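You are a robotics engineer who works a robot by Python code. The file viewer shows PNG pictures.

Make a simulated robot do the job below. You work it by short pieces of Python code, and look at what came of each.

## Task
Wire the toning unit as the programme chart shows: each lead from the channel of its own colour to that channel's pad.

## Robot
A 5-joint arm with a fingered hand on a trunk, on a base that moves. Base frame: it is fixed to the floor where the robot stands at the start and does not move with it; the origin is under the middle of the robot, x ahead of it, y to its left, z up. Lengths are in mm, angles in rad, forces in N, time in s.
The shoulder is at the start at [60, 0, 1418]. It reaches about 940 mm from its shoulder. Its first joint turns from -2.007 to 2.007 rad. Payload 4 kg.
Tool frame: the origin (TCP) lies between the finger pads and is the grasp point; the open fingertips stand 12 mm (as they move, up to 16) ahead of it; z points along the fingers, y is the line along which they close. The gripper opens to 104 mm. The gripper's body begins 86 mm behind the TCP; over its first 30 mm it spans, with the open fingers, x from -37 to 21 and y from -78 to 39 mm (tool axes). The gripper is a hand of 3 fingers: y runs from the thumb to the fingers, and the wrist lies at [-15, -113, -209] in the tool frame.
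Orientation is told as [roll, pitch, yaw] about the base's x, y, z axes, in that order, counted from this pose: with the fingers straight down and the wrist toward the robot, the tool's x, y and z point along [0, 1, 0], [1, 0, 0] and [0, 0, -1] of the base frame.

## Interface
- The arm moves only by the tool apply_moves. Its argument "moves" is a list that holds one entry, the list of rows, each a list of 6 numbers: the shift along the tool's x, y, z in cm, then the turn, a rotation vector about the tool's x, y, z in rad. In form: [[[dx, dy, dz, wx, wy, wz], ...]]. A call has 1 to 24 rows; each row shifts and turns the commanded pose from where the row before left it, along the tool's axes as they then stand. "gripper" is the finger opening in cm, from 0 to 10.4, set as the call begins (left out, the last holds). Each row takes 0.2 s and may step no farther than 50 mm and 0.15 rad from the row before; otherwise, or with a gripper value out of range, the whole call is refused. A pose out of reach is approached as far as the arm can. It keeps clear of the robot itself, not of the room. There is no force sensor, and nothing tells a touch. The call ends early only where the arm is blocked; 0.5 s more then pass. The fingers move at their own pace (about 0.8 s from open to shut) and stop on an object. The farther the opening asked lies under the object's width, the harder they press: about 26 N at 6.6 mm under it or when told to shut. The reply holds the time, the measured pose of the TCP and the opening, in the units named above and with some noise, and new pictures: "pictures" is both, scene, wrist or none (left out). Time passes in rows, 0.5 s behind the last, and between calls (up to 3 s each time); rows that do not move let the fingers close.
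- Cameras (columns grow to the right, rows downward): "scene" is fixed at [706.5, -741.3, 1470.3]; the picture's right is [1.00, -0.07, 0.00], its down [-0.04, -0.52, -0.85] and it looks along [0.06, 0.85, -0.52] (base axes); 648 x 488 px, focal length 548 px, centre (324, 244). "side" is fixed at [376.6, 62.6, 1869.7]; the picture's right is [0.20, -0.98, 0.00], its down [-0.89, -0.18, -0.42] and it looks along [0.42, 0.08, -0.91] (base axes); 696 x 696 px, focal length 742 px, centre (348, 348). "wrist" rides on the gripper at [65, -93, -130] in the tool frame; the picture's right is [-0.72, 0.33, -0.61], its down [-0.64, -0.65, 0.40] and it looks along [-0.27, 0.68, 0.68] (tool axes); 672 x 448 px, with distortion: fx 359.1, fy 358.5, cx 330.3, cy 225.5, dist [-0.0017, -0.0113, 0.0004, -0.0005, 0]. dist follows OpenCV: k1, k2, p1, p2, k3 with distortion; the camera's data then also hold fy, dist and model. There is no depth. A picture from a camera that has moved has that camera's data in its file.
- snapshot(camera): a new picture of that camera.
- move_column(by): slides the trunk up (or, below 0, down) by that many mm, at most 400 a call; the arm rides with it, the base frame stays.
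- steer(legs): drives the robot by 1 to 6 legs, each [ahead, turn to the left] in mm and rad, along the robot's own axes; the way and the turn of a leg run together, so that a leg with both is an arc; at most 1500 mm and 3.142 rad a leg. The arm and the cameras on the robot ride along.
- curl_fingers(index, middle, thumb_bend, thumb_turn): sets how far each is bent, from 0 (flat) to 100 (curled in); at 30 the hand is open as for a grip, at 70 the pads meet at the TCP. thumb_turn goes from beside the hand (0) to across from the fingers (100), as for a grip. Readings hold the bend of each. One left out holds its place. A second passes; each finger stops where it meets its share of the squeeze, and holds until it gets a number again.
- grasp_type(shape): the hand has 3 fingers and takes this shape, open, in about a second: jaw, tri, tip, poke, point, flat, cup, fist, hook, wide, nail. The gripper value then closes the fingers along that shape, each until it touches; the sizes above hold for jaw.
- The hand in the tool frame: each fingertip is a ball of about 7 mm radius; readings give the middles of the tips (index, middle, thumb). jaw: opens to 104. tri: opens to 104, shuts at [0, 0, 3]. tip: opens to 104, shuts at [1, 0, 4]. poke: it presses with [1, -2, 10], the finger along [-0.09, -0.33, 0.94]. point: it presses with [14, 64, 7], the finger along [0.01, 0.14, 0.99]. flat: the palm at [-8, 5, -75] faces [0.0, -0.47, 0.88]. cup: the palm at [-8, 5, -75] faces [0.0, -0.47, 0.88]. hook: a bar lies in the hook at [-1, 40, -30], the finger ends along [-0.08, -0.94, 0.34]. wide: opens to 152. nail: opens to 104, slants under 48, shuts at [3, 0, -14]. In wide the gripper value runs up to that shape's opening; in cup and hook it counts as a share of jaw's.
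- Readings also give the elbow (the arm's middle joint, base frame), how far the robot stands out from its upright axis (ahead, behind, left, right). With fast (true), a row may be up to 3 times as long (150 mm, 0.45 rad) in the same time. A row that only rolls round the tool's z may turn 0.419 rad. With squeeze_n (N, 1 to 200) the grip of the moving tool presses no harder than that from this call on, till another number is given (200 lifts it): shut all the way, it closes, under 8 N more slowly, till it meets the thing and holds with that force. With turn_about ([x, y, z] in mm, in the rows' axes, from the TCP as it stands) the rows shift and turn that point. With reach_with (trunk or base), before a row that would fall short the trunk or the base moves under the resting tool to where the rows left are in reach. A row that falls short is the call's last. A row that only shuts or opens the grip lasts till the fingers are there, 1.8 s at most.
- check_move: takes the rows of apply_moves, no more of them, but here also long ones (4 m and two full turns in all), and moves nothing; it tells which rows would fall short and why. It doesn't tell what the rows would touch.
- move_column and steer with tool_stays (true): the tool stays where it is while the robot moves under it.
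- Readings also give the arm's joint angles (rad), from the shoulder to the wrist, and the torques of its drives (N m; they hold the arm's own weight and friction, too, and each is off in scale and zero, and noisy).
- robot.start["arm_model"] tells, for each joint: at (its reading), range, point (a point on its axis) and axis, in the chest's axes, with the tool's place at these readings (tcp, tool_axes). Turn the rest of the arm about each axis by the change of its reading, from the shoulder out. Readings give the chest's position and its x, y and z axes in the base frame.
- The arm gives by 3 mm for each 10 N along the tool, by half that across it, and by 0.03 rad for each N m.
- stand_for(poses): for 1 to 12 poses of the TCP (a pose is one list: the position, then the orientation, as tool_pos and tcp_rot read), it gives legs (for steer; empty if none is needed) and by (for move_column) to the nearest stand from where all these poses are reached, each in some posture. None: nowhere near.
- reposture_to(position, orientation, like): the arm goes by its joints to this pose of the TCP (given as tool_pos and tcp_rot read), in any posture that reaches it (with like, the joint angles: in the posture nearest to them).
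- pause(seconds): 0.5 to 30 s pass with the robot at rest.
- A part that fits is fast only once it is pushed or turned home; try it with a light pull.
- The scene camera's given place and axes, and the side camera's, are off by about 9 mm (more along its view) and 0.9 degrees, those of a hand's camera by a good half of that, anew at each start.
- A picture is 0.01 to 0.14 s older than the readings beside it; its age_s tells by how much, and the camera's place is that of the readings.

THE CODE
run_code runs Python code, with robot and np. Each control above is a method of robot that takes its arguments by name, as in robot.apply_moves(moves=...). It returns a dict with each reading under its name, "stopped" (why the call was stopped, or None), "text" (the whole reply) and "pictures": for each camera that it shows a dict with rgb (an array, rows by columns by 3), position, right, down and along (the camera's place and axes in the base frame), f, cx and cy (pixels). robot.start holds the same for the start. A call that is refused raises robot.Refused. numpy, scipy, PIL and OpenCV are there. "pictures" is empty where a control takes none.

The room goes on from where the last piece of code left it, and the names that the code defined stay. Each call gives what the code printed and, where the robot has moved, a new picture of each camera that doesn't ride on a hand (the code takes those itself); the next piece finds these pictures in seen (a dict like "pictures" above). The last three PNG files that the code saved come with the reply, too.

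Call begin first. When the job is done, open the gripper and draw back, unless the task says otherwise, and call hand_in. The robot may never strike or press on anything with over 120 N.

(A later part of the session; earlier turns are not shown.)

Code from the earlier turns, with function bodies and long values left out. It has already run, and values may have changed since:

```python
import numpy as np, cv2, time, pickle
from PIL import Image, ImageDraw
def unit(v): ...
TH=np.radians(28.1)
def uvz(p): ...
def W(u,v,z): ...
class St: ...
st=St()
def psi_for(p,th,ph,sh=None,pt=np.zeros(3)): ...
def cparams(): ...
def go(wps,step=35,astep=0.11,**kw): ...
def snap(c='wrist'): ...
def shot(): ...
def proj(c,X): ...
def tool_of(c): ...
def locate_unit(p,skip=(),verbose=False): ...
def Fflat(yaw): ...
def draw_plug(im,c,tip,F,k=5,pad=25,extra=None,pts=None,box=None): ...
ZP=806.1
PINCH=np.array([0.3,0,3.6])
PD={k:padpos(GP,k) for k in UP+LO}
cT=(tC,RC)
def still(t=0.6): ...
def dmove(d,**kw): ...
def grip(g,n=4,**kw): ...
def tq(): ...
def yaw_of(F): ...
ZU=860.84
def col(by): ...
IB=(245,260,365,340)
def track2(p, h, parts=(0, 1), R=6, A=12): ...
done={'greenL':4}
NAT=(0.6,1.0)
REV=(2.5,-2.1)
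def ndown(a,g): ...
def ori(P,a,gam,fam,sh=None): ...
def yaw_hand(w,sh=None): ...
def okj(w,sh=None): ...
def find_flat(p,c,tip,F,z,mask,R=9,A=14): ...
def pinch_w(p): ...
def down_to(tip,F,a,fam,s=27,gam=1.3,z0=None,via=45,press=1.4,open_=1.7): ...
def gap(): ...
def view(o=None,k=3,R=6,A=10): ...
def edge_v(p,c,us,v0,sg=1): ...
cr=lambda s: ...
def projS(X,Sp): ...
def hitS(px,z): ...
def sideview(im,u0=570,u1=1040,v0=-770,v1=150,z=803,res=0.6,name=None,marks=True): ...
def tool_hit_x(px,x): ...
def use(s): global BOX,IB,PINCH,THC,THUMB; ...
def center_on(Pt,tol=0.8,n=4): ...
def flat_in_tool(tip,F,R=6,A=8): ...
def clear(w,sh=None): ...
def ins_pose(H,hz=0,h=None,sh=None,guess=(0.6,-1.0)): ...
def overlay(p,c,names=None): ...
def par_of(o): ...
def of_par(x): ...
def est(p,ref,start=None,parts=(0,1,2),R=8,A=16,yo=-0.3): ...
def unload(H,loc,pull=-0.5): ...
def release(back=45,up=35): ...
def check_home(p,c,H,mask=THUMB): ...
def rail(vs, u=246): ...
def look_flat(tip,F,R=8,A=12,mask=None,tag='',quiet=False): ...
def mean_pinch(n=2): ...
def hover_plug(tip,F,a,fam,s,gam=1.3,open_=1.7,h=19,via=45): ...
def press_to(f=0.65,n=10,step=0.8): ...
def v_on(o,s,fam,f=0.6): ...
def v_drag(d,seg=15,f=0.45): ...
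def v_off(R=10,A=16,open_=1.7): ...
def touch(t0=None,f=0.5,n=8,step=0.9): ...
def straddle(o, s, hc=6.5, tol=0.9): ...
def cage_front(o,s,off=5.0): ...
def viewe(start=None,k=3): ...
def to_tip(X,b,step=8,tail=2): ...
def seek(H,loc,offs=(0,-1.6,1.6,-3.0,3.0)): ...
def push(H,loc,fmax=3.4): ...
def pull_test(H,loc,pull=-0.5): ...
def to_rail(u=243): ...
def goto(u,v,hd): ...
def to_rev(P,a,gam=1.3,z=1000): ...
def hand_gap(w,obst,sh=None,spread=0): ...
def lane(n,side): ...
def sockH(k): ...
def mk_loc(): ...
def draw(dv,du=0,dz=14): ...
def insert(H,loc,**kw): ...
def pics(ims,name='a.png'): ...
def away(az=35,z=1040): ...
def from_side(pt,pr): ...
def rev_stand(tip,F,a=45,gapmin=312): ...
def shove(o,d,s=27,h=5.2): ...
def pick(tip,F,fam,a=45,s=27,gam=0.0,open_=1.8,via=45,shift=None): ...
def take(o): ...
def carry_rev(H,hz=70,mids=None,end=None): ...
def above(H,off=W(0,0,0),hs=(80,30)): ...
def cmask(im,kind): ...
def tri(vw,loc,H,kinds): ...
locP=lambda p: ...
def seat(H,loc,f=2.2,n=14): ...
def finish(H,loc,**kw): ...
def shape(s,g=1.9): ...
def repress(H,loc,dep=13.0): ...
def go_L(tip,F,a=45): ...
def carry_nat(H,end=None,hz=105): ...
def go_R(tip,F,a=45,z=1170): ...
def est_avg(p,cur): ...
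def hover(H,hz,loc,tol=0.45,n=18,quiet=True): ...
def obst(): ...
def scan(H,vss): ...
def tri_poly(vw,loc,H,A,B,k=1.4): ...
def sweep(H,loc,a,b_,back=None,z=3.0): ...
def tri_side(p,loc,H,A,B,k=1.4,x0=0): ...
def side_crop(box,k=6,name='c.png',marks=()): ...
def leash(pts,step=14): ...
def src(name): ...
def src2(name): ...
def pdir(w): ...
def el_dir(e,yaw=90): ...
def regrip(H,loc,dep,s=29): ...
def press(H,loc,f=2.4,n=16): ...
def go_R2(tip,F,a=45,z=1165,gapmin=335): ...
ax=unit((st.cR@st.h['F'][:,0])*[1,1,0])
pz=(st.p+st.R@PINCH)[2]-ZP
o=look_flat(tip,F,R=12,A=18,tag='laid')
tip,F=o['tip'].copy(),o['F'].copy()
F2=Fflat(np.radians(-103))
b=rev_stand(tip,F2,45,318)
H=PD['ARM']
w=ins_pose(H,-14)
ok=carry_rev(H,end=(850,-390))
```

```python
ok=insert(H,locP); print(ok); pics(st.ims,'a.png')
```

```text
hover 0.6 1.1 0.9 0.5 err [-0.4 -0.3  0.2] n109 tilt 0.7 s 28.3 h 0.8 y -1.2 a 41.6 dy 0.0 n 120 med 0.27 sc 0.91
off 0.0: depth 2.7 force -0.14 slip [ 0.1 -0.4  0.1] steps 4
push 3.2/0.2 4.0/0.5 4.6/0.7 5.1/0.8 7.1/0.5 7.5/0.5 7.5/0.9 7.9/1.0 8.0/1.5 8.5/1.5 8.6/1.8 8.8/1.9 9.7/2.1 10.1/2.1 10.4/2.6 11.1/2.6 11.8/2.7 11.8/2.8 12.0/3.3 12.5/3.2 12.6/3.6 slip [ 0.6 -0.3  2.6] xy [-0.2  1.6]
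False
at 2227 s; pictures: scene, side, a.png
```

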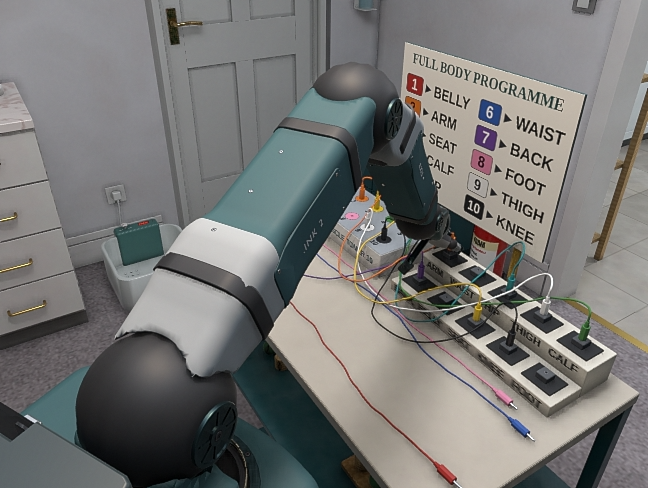

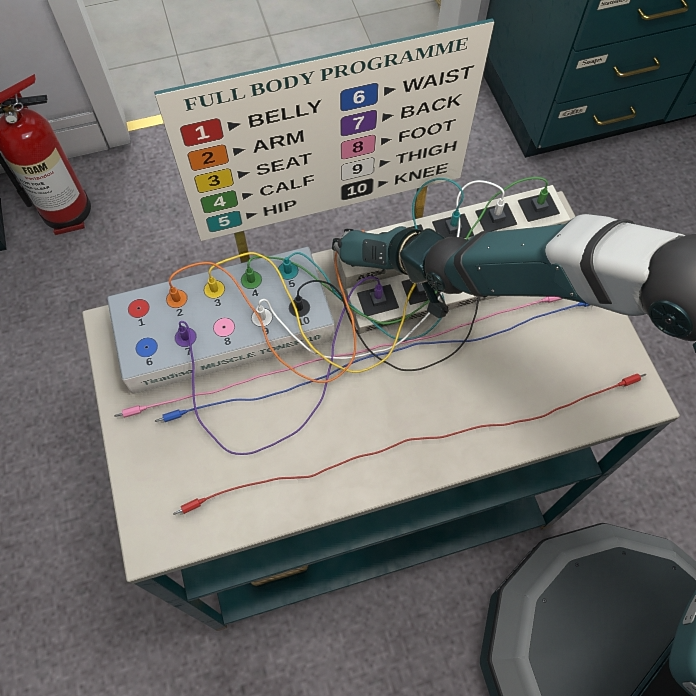

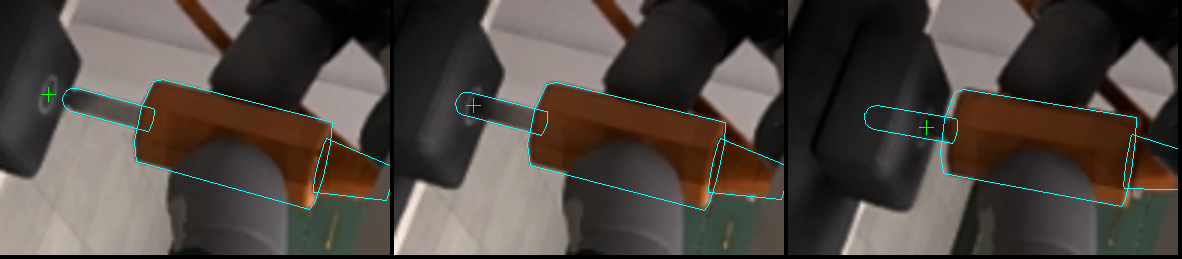

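```python
def unload(f=0.45):
    for i in range(22):
        col(1.0); dt=(tq()-st.t0)
        if dt[3]<f: break
    return dt
def second(H,loc):
    unload(); p=shot(); c=loc(p)[0]; Pt,Rt=tool_of(c); cur=track2(p,st.now,parts=(1,)); dep=(H-(Pt+Rt@cur['tip']))[2]; print('dep %.1f'%dep)
    release(); shape('tip'); regrip(H,loc,float(np.clip(dep,8,12))); press(H,loc,f=2.6,n=19)
second(H,locP); pics(st.ims,'a.png')
```

```text
dep 9.2
at [ 0.53 -0.05  0.51] 122
20.5 [-0.59  0.13 -0.61  0.17  0.01]
press 9.8(-0.7,0.1)/0.3,-1.3 10.0(-0.9,0.2)/0.4,-0.7 10.3(-0.9,0.3)/0.7,-0.7 10.5(-0.6,0.3)/0.9,-0.3 10.6(-0.8,0.4)/1.2,-0.9 11.1(-0.7,0.5)/1.4,-1.4 11.2(-0.7,0.5)/1.5,-0.5 11.6(-0.8,0.6)/1.9,-0.2 12.0(-0.7,0.6)/2.1,-0.2 11.9(-0.8,0.6)/1.9,-0.3 12.2(-0.7,0.7)/2.3,-0.3 12.9(-1.1,0.5)/2.4,-0.5 13.2(-1.1,0.7)/2.5,-0.7 13.9(-1.2,0.8)/2.7,-0.1
at 2258 s; pictures: scene, side, a.png
```

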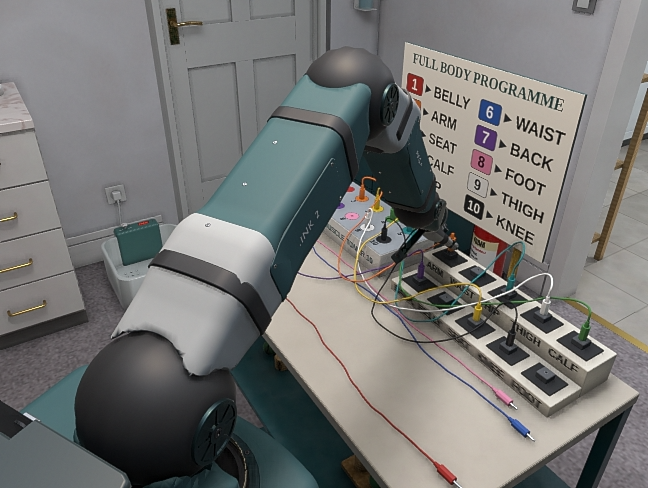

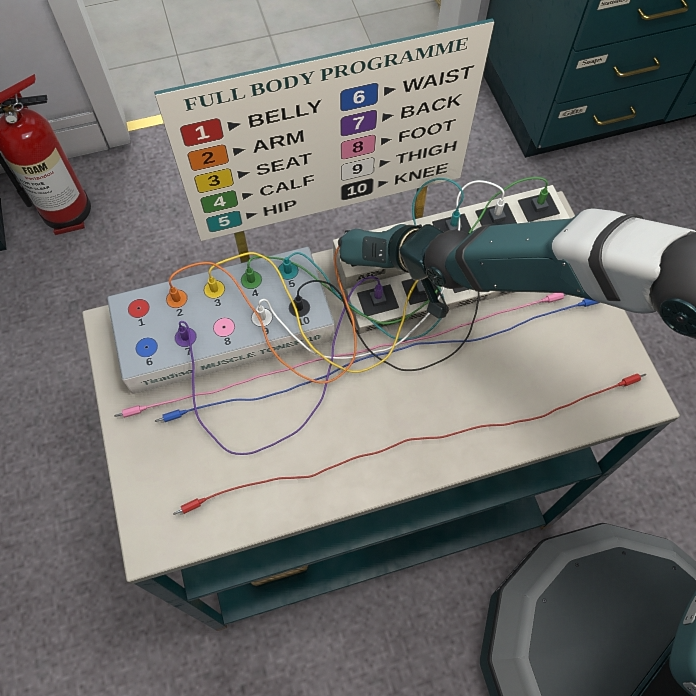

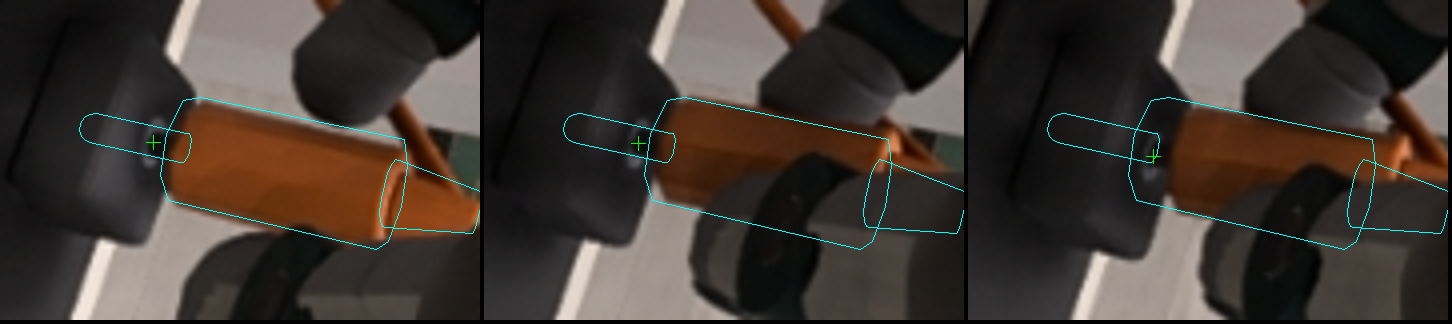

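```python
unload(); grip(1.9,6,squeeze_n=200)
def regrip2(H,loc,dep,s=32,y=0.6,h=-1):
    st.h=dict(n=0,med=0); st.h['tip'],st.h['F']=of_par([s,h,y,47,0,0]); st.now=st.h
    for i in range(8):
        p=shot(); c,k,_=loc(p); Pt,Rt=tool_of(c); e=H-[0,0,dep]-(Pt+Rt@st.h['tip'])
        if np.linalg.norm(e[:2])<0.55 and abs(e[2])<1.2: break
        dmove(e*0.7,step=5,tail=2)
    print('at',uvz(e),k); st.ims=[draw_plug(p['rgb'],cT,st.h['tip'],st.h['F'],k=4,box=IB,extra=proj(c,H))]; st.t0=tq()
    grip(0,8,squeeze_n=5); grip(0,6,squeeze_n=200); print(gap(),(tq()-st.t0).round(2),st.r['fingertips'])
    p=shot(); c,k,_=loc(p); st.ims.append(draw_plug(p['rgb'],cT,st.h['tip'],st.h['F'],k=4,box=IB,extra=proj(c,H)))
regrip2(H,locP,9.5); press(H,locP,f=2.9,n=19); pics(st.ims,'a.png')
```

```text
at [ 0.39 -0.23  0.08] 121
20.2 [0.13 0.41 0.79 0.4  0.09] [[0.4, 9.2, 3.5], [-8.7, -2.2, -58.5], [0.9, -11.0, 2.0]]
press 9.7(0.3,1.1)/0.7,0.6 9.9(-0.0,0.9)/1.0,0.0 10.0(0.2,1.1)/1.1,1.0 10.1(0.2,1.0)/1.3,0.4 10.4(0.2,1.1)/1.6,0.5 10.7(0.7,1.5)/1.8,0.7 11.0(0.4,1.5)/1.9,0.6 11.2(0.5,1.3)/2.1,0.7 13.8(-0.1,1.5)/1.8,0.5 15.1(0.1,1.3)/1.6,1.0 15.0(0.1,1.3)/1.9,1.5 15.2(0.2,1.3)/2.0,1.2 15.4(0.3,1.3)/2.4,1.5 15.5(0.2,1.3)/2.6,1.4 15.9(0.1,1.3)/2.9,1.1
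at 2280 s; pictures: scene, side, a.png
```

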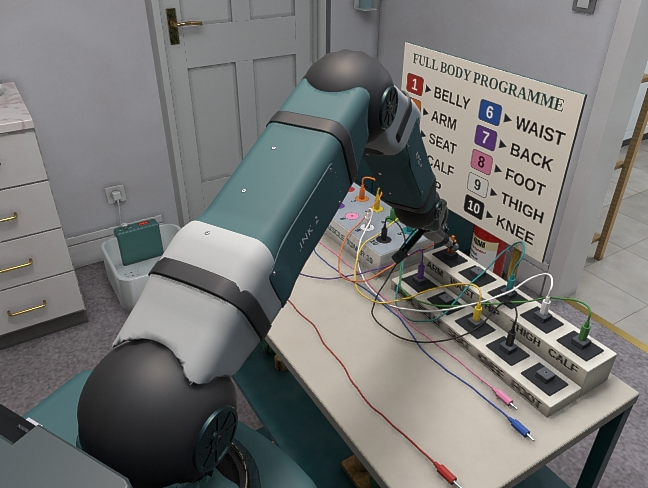

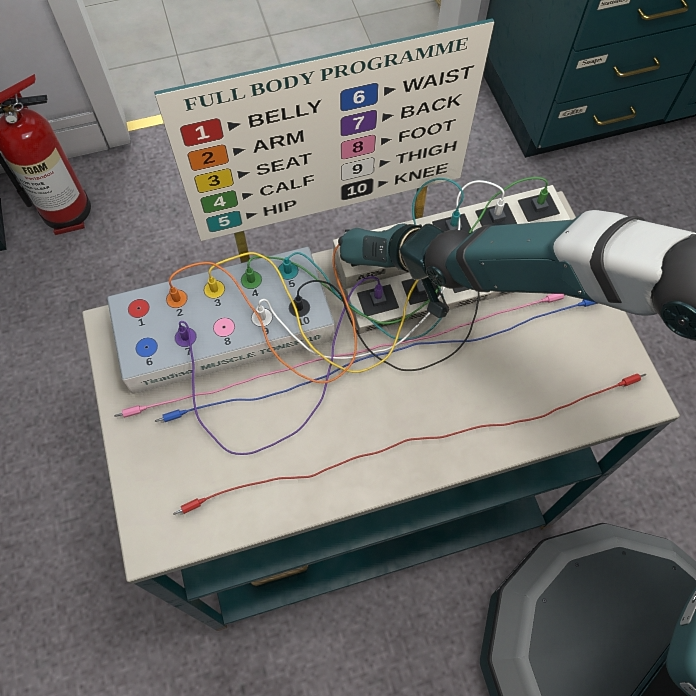

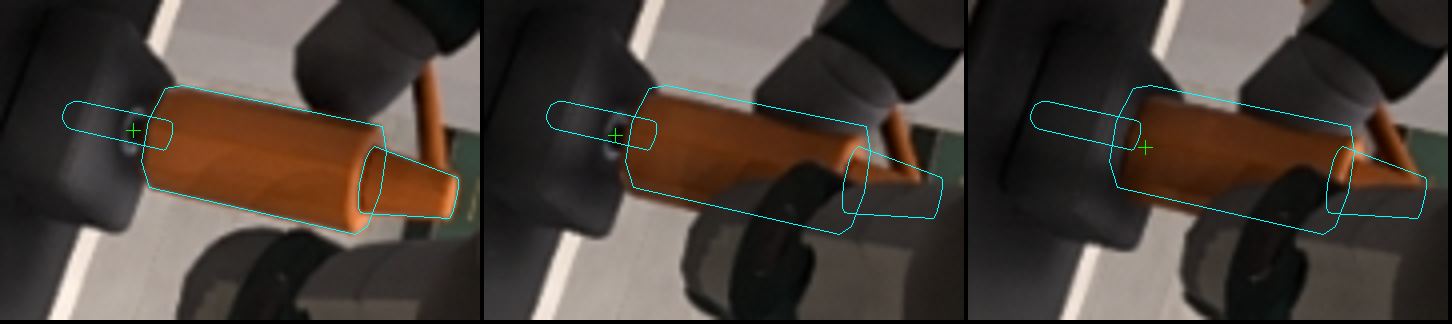

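```python
st.ims=[]
ok=pull_test(H,locP,pull=-0.5); print(ok); seat(H,locP,f=2.2); release()
p=shot(); c=locP(p)[0]; st.ims=[check_home(p,c,H),check_home(p,c,PD['BACK'])]; pics(st.ims,'a.png')
Image.fromarray(p['rgb']).resize((1344,896),Image.BICUBIC).save('b.png')
```

```text
pull -0.61 hand depth 13.7 122
True
seat 14.5/0.9 14.6/1.1 14.8/1.4 15.0/1.6 15.0/1.8 15.4/2.0 15.4/2.4 left 0.50
depth 14.3 tilt 0.6 n 77 med 0.08
depth 13.8 tilt 1.4 n 102 med 0.20
at 2300 s; pictures: scene, side, a.png, b.png
```

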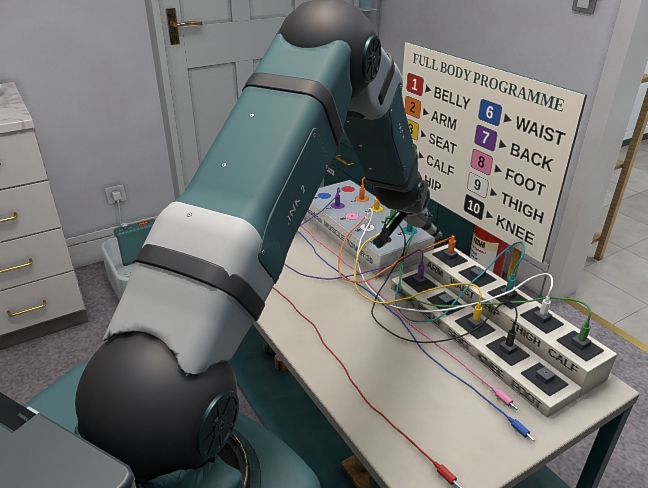

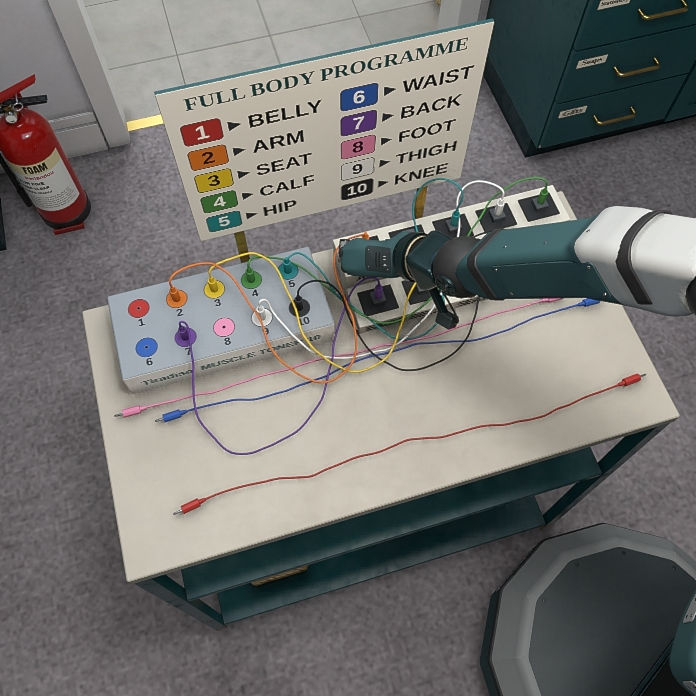

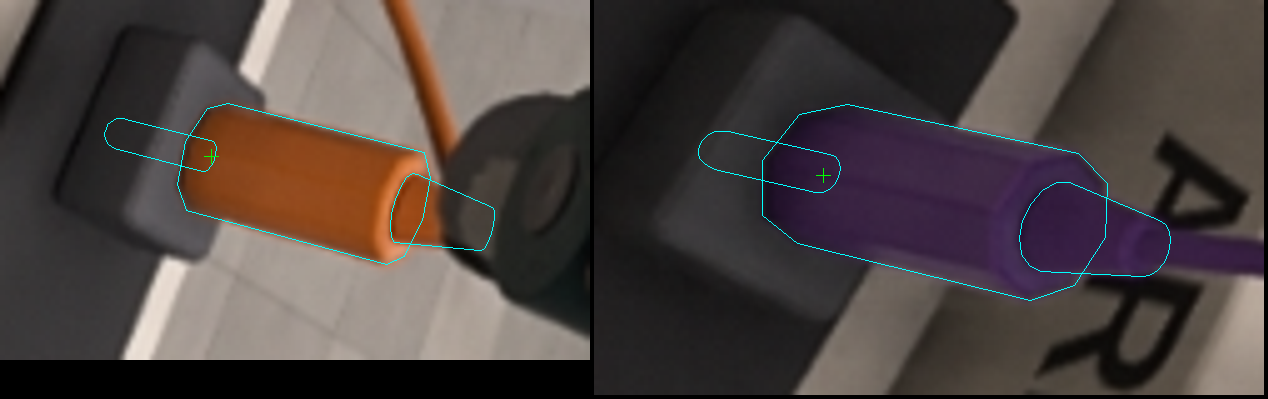

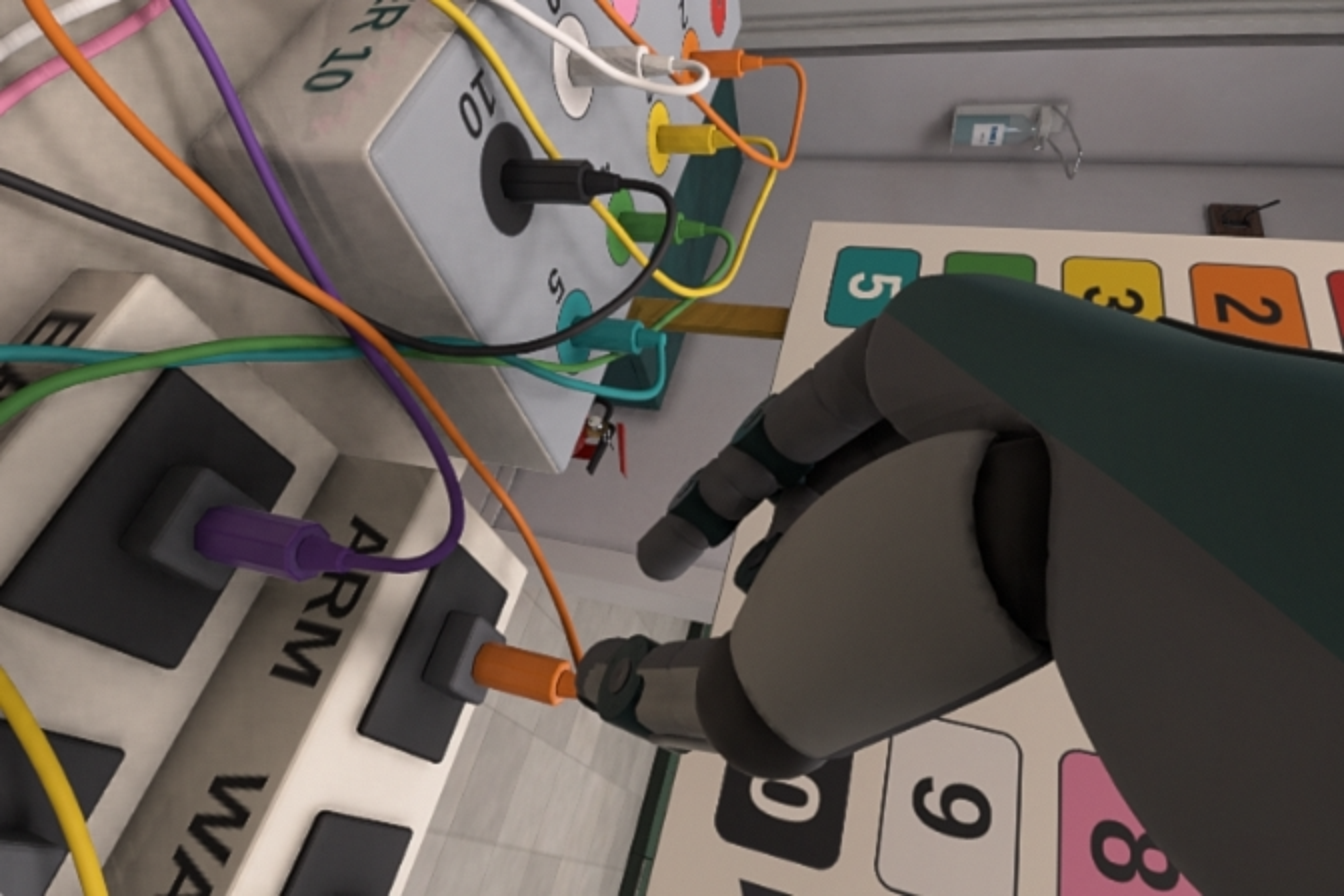

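```python
done['orangeR']='ARM'
away(az=25); shape('nail',1.8)
im=snap('side'); sideview(im,u0=540,u1=1040,v0=-790,v1=160,res=0.6,name='a.png'); side_crop((150,470,270,540),k=9,name='b.png')
```

```text
at 2307 s; pictures: scene, side, a.png, b.png
```

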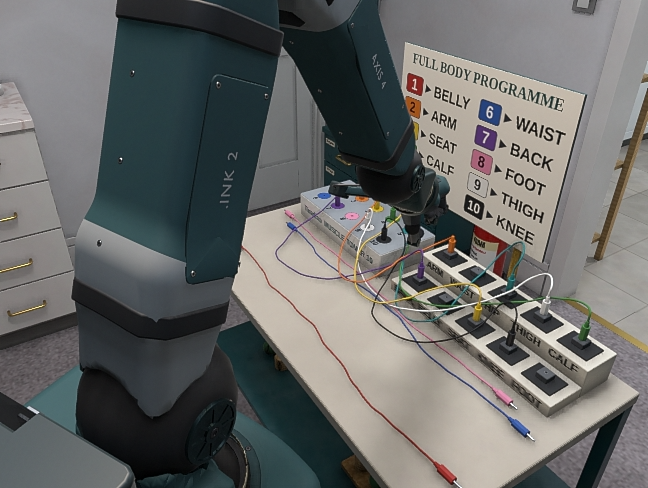

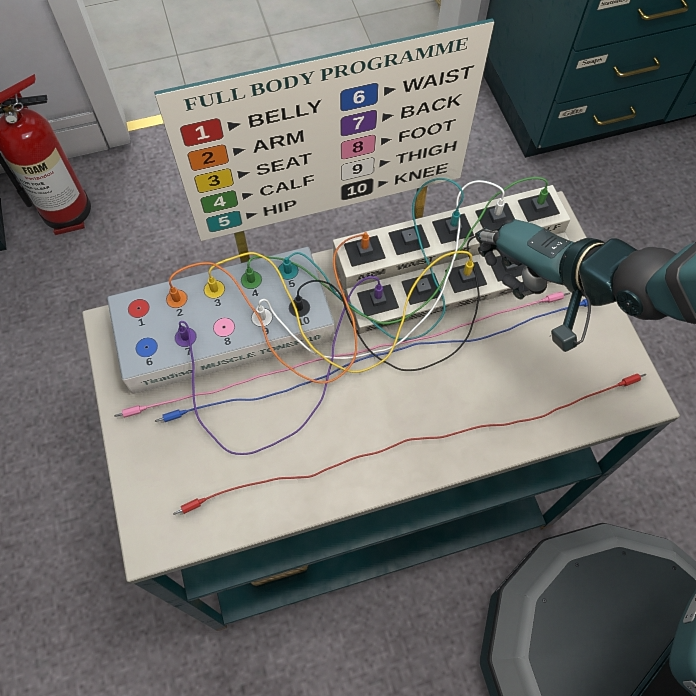

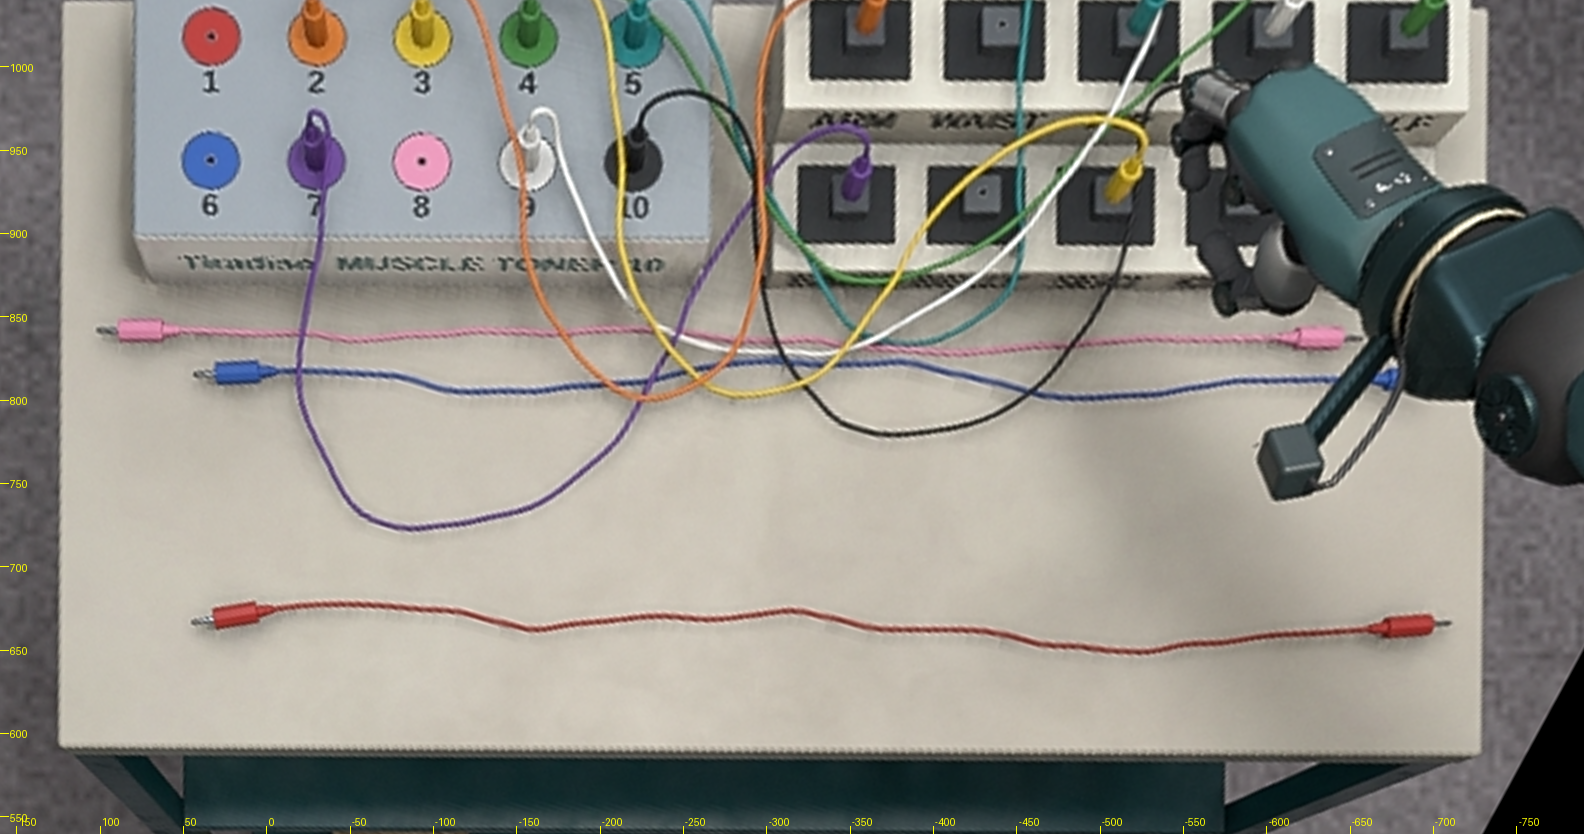

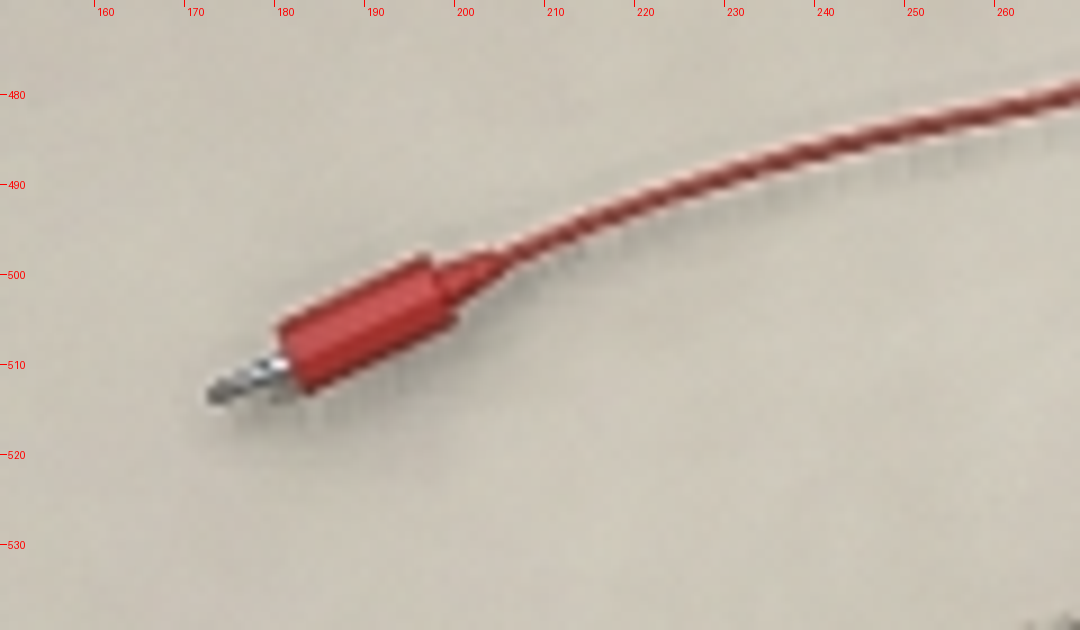

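```python
tip,F=from_side((172.4,513.8),(205.5,498.2)); print(uvz(tip),np.degrees(yaw_of(F)))
F2=Fflat(yaw_of(F)-np.radians(4))
go_L(tip,F2)
ok=(not st.bad) and pick(tip,F,NAT,s=29); print(ok); pics(st.ims,'a.png')
```

```text
[665.9  45.4 806.1] 99.37889332309577
vs -514
base [ 244.82 -720.44 1151.2 ] head 87.2 []
base [ 244.45 -574.   1151.2 ] head 89.7 []
True
skew 3.9 ok True
seen [667.2  44.9] yaw 99.4 s 30.7 h 17.6 y 12.9 a 45.1 dy -3.4 n 120 med 0.15 sc 0.72
touch 4.3/0.34 3.3/0.18 1.1/0.54 1.0/0.61 0.8/0.75
down [673.   48.2] yaw 83.9 s 31.7 h 0.8 y -2.6 a 44.9 dy 11.5 n 137 med 0.21 sc 0.67
  gap 23.5 s 30.9 h 1.3 y -1.1 a 44.7 dy 6.5 n 120 med 0.21 sc 0.94 [2.7, 10.6, -13.3] [2.7, -12.9, -15.7]
  gap 20.8 s 31.1 h 1.2 y -1.2 a 43.3 dy -2.0 n 124 med 0.21 sc 0.94 [4.0, 9.2, -12.5] [2.1, -11.6, -15.5]
True
at 2334 s; pictures: scene, side, a.png
```

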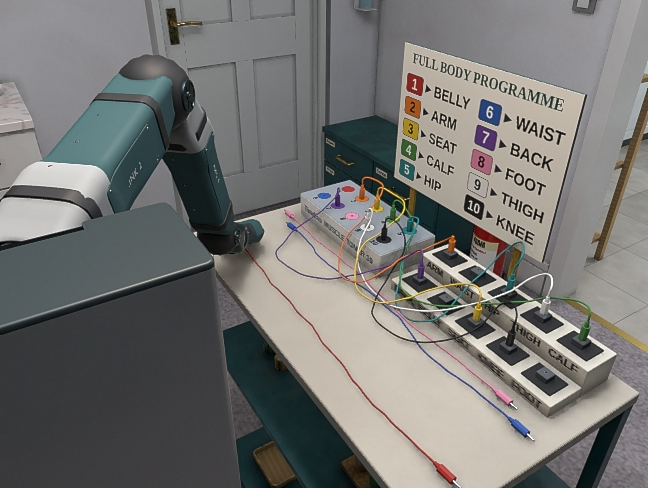

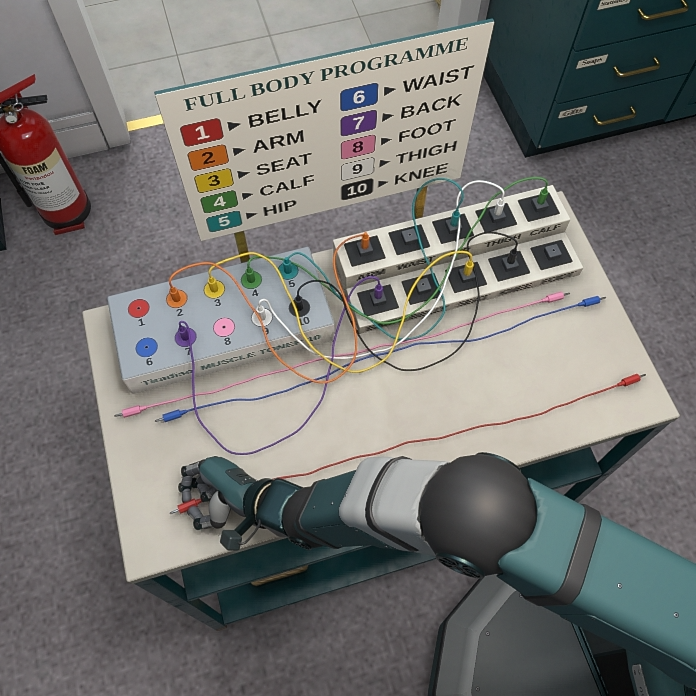

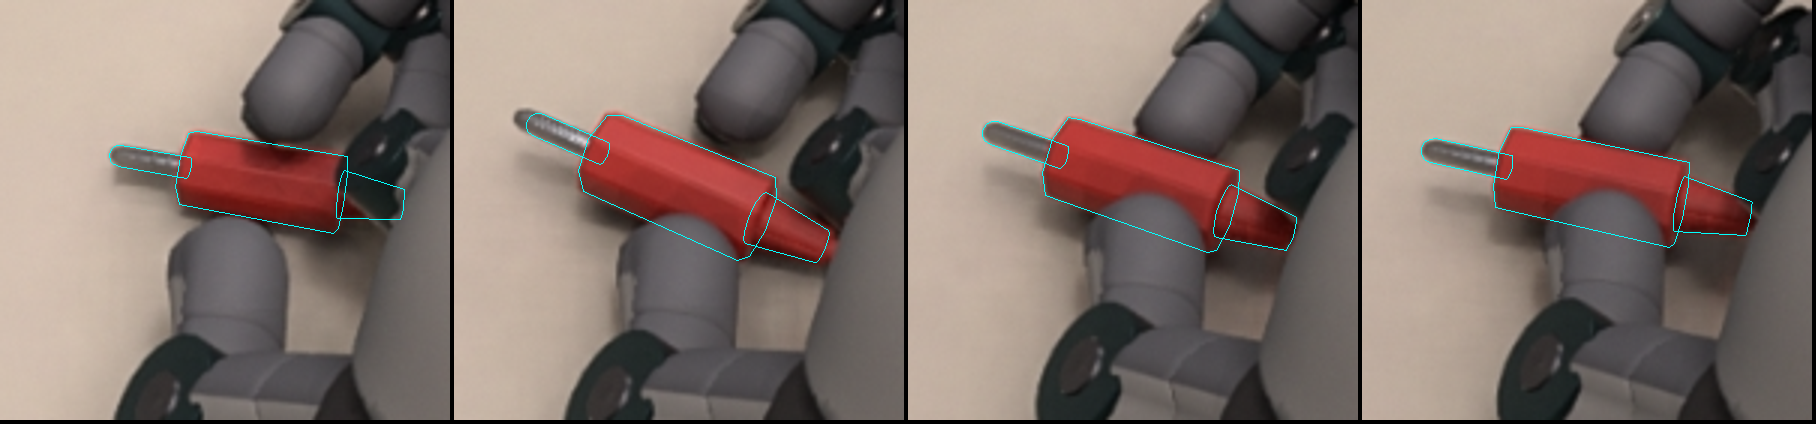

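```python
st.ims=[]; H=sockH(1); locU=mk_loc()
draw(110,du=10,dz=40)
scan(H,(-360,-330,-300,-270,-240,-200))
_,th,ph,_=cparams(); go([(W(700,-90,960),0.45,1.0)],step=16)
o=viewe()
```

```text
-360 psi 29 672 (15.4, 'orangeL', 1)
-330 psi 27 659 (16.7, 'orangeL', 1)
-300 psi 25 646 (18.0, 'orangeL', 1)
-270 psi 23 635 (18.9, 'purpleL', 3)
-240 psi 21 625 (19.3, 'purpleL', 3)
-200 psi 18 612 (20.1, 'purpleL', 3)
  gap 20.8 s 31.1 h 1.2 y -1.1 a 43.1 dy -2.8 n 129 med 0.34 sc 0.96 [4.0, 9.2, -12.5] [2.1, -11.6, -15.5]
at 2341 s; pictures: scene, side
```

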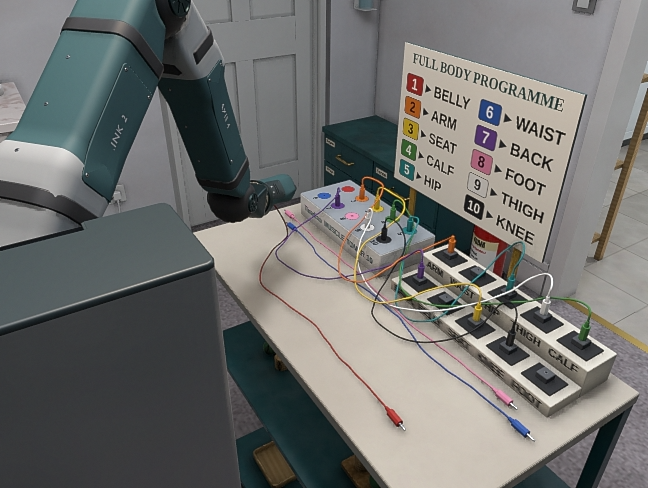

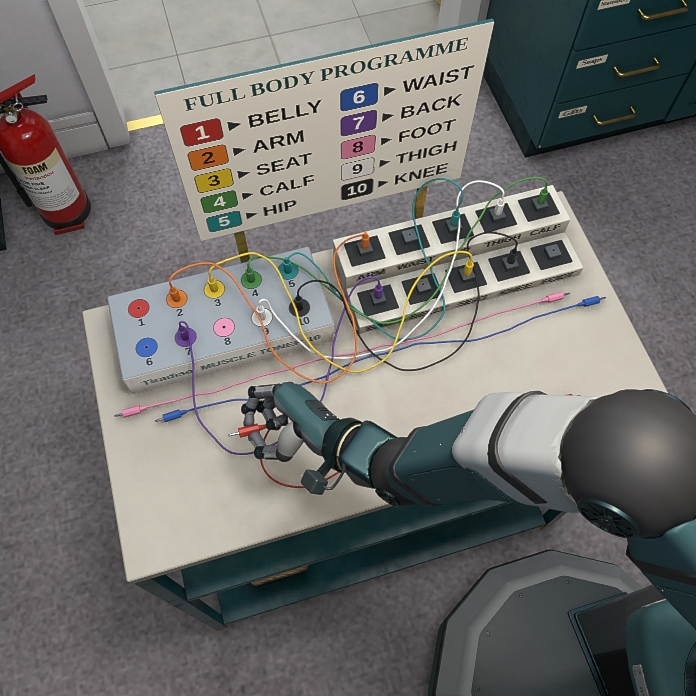

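```python
rail(-270)
w=ins_pose(H,-14); print('psi %.0f'%np.degrees(psi_for(*w)-TH),okj(w),clear(w),hand_gap(w,obst(),spread=6), uvz(st.cp))
wp=[(W(780,70,1010),0.7,0.1),(W(880,30,ZU+150),w[1],w[2])]
print([okj(x) for x in wp])
go(wp,step=14,astep=0.06,tail=2); o=viewe()
if o['sc']>0.7 and not st.bad:
    vw=above(H,hs=(85,30))
```

```text
base [ 247.1  -331.68 1158.6 ] head 89.3 []
psi 23 True umax 1018 zmin body 910 cam [829.  -6. 905.] wrist [ 814.  -30. 1018.] (18.4, 'purpleL', 3) [705.43 150.7  959.2 ]
[np.True_, np.True_]
  gap 19.9 s 31.0 h 1.0 y -1.4 a 41.8 dy -0.4 n 123 med 0.17 sc 0.94 [2.8, 8.3, -13.6] [2.1, -11.6, -15.5]
  gap 19.9 s 31.0 h 1.0 y -1.4 a 41.8 dy -0.4 n 123 med 0.15 sc 0.96 [2.8, 8.3, -13.6] [2.1, -11.6, -15.5]
  gap 19.9 s 31.0 h 0.9 y -1.4 a 41.9 dy -0.8 n 125 med 0.17 sc 0.97 [2.8, 8.3, -13.6] [2.1, -11.6, -15.5]
at 2356 s; pictures: scene, side, b.png
```

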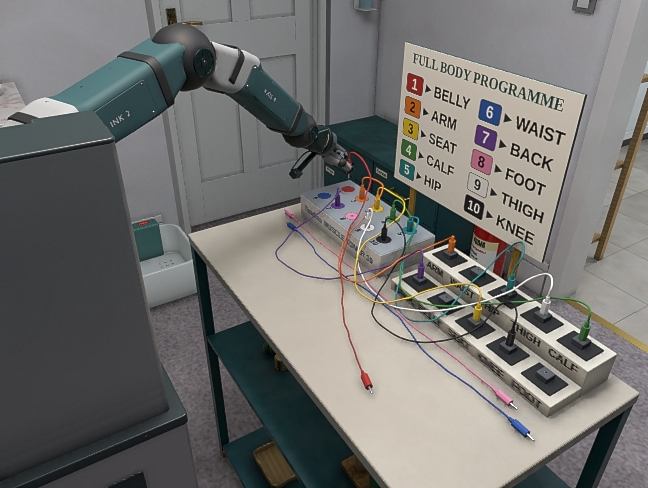

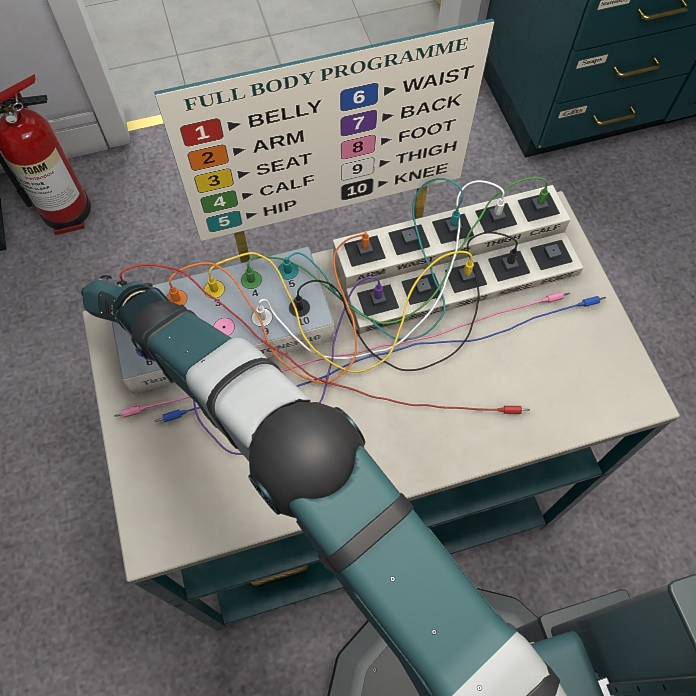

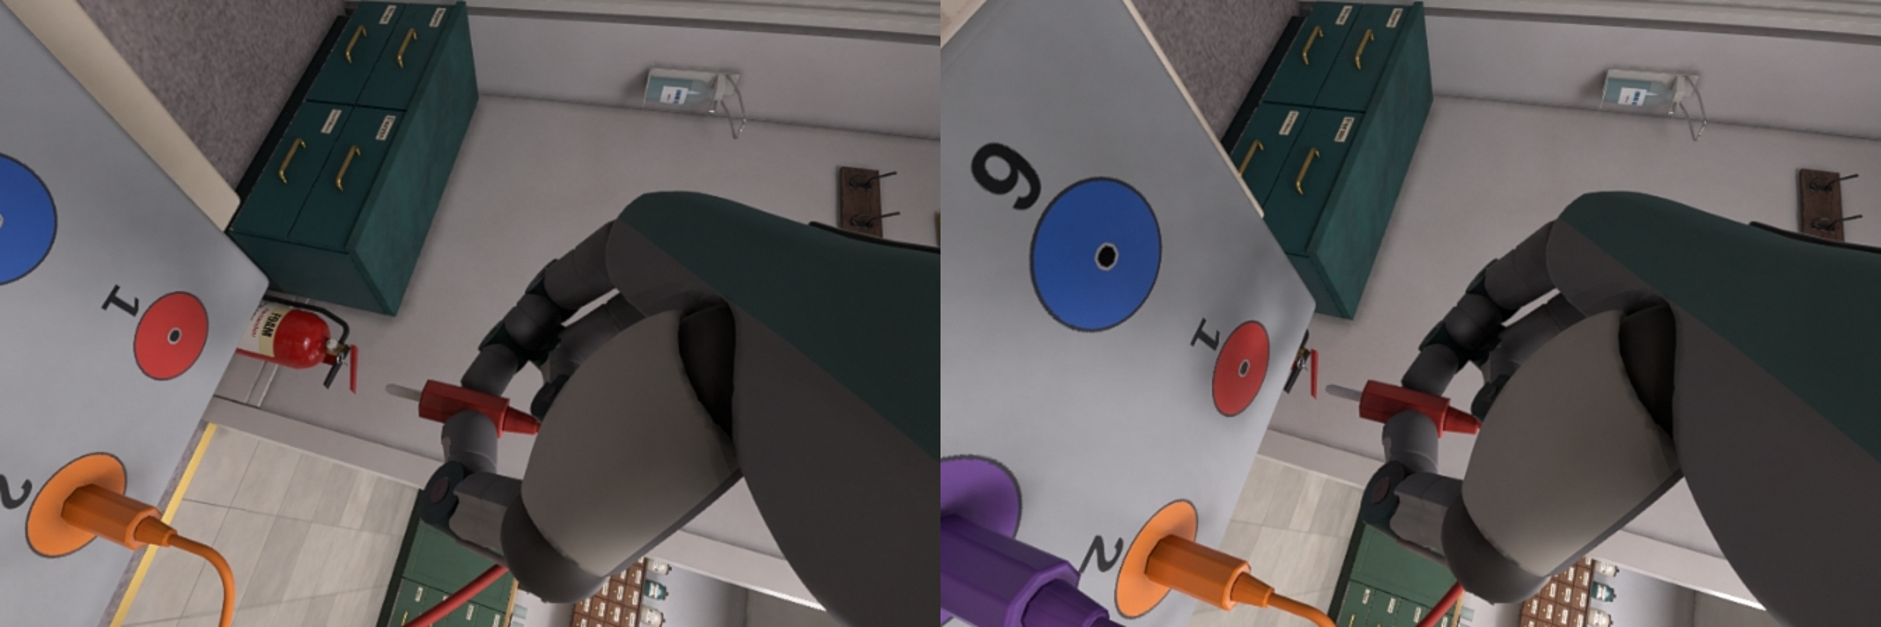

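```python
ok=insert(H,locU); print(ok); pics(st.ims,'a.png')
```

```text
hover 2.7 0.4 err [-0.2 -0.3 -0.9] n2 tilt 0.4 s 31.0 h 1.6 y -0.8 a 42.3 dy -7.4 n 128 med 0.23 sc 0.95
off 0.0: depth 3.0 force -0.01 slip [-0.1  0.2 -0.2] steps 4
push 3.2/0.3 4.5/0.4 4.8/0.5 6.3/0.3 7.3/0.5 7.7/0.7 8.4/0.7 9.1/1.0 9.5/1.0 9.8/1.1 9.9/1.4 10.5/1.6 11.0/1.7 11.8/1.6 13.2/1.4 14.1/1.4 15.6/1.5 16.0/1.7 16.3/1.9 16.2/2.2 16.3/2.5 slip [ 0.2 -0.1  1.5] xy [0.7 0.6]
pull -0.52 hand depth 13.5 1
seat 14.5/0.7 15.0/0.9 14.9/1.3 14.9/1.5 15.3/1.4 15.4/1.8 15.7/1.9 15.9/2.4 left 0.51
depth 13.7 tilt 0.1 n 61 med 0.06
True
at 2395 s; pictures: scene, side, a.png
```

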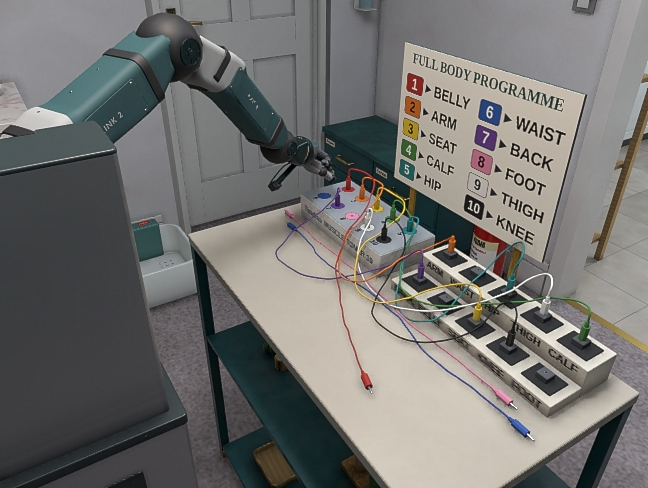

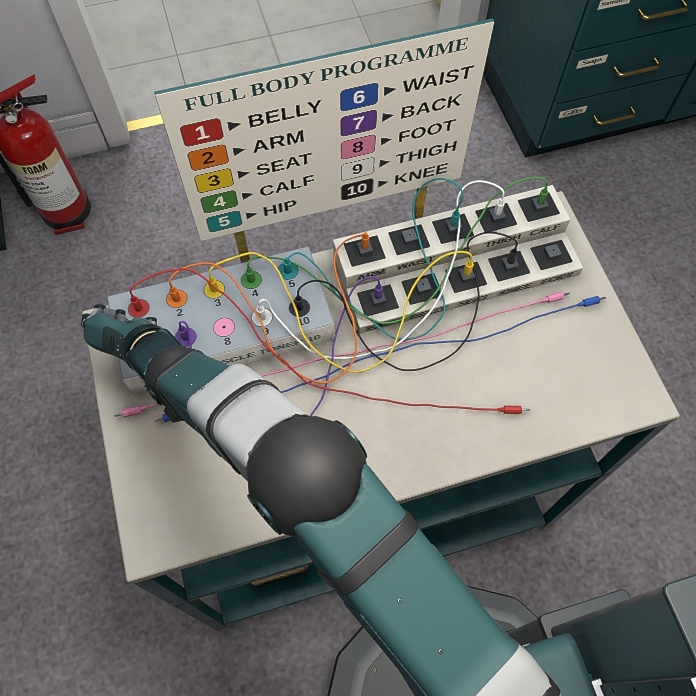

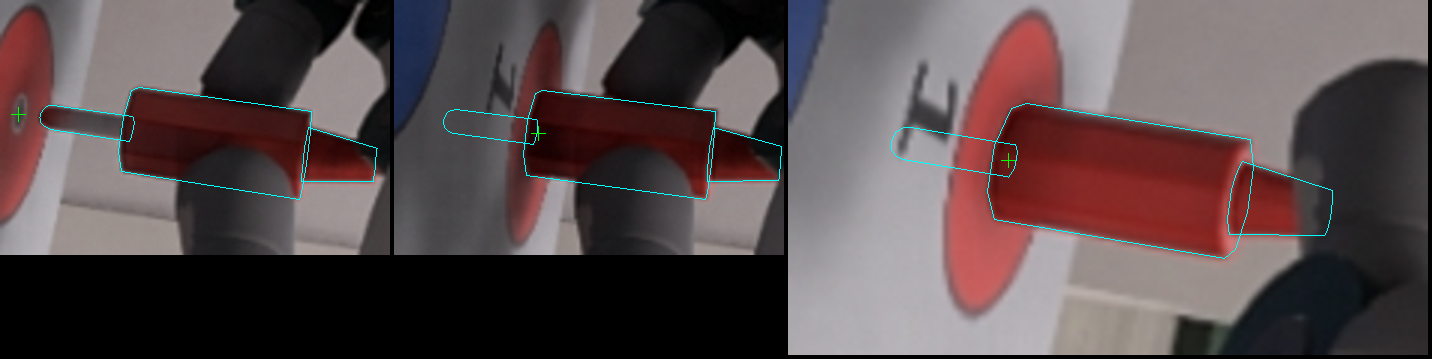

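```python
done['redL']=1
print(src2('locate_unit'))
ims=[]
for d in (W(-25,-10,15),W(-10,-30,-10)):
    dmove(d,step=12,tail=2); p=shot(); r=locate_unit(p,skip=(2,3,4,5,7,9,10)); c=r[0]; print(r[1:])
    ims+= [check_home(p,c,sockH(1)),check_home(p,c,sockH(2))]
pics(ims,'a.png'); Image.fromarray(p['rgb']).resize((1344,896),Image.BICUBIC).save('b.png')
```

```text
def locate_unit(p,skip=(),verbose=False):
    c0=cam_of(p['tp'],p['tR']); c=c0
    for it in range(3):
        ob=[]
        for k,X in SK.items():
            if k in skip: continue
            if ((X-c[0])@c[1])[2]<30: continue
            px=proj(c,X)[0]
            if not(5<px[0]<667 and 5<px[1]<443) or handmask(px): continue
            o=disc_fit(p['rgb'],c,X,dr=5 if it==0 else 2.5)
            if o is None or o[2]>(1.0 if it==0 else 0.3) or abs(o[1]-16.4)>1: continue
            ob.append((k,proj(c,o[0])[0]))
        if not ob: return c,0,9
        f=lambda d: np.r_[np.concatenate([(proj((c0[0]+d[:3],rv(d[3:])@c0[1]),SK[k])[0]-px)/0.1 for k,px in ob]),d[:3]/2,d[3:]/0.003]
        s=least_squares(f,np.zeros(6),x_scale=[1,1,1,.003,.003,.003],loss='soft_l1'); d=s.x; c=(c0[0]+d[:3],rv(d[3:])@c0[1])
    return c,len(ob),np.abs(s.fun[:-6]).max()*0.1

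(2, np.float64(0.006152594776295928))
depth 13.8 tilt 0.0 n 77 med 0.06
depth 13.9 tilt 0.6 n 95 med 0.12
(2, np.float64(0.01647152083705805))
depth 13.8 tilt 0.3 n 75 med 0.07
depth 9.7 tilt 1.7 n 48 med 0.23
at 2397 s; pictures: scene, side, a.png, b.png
```

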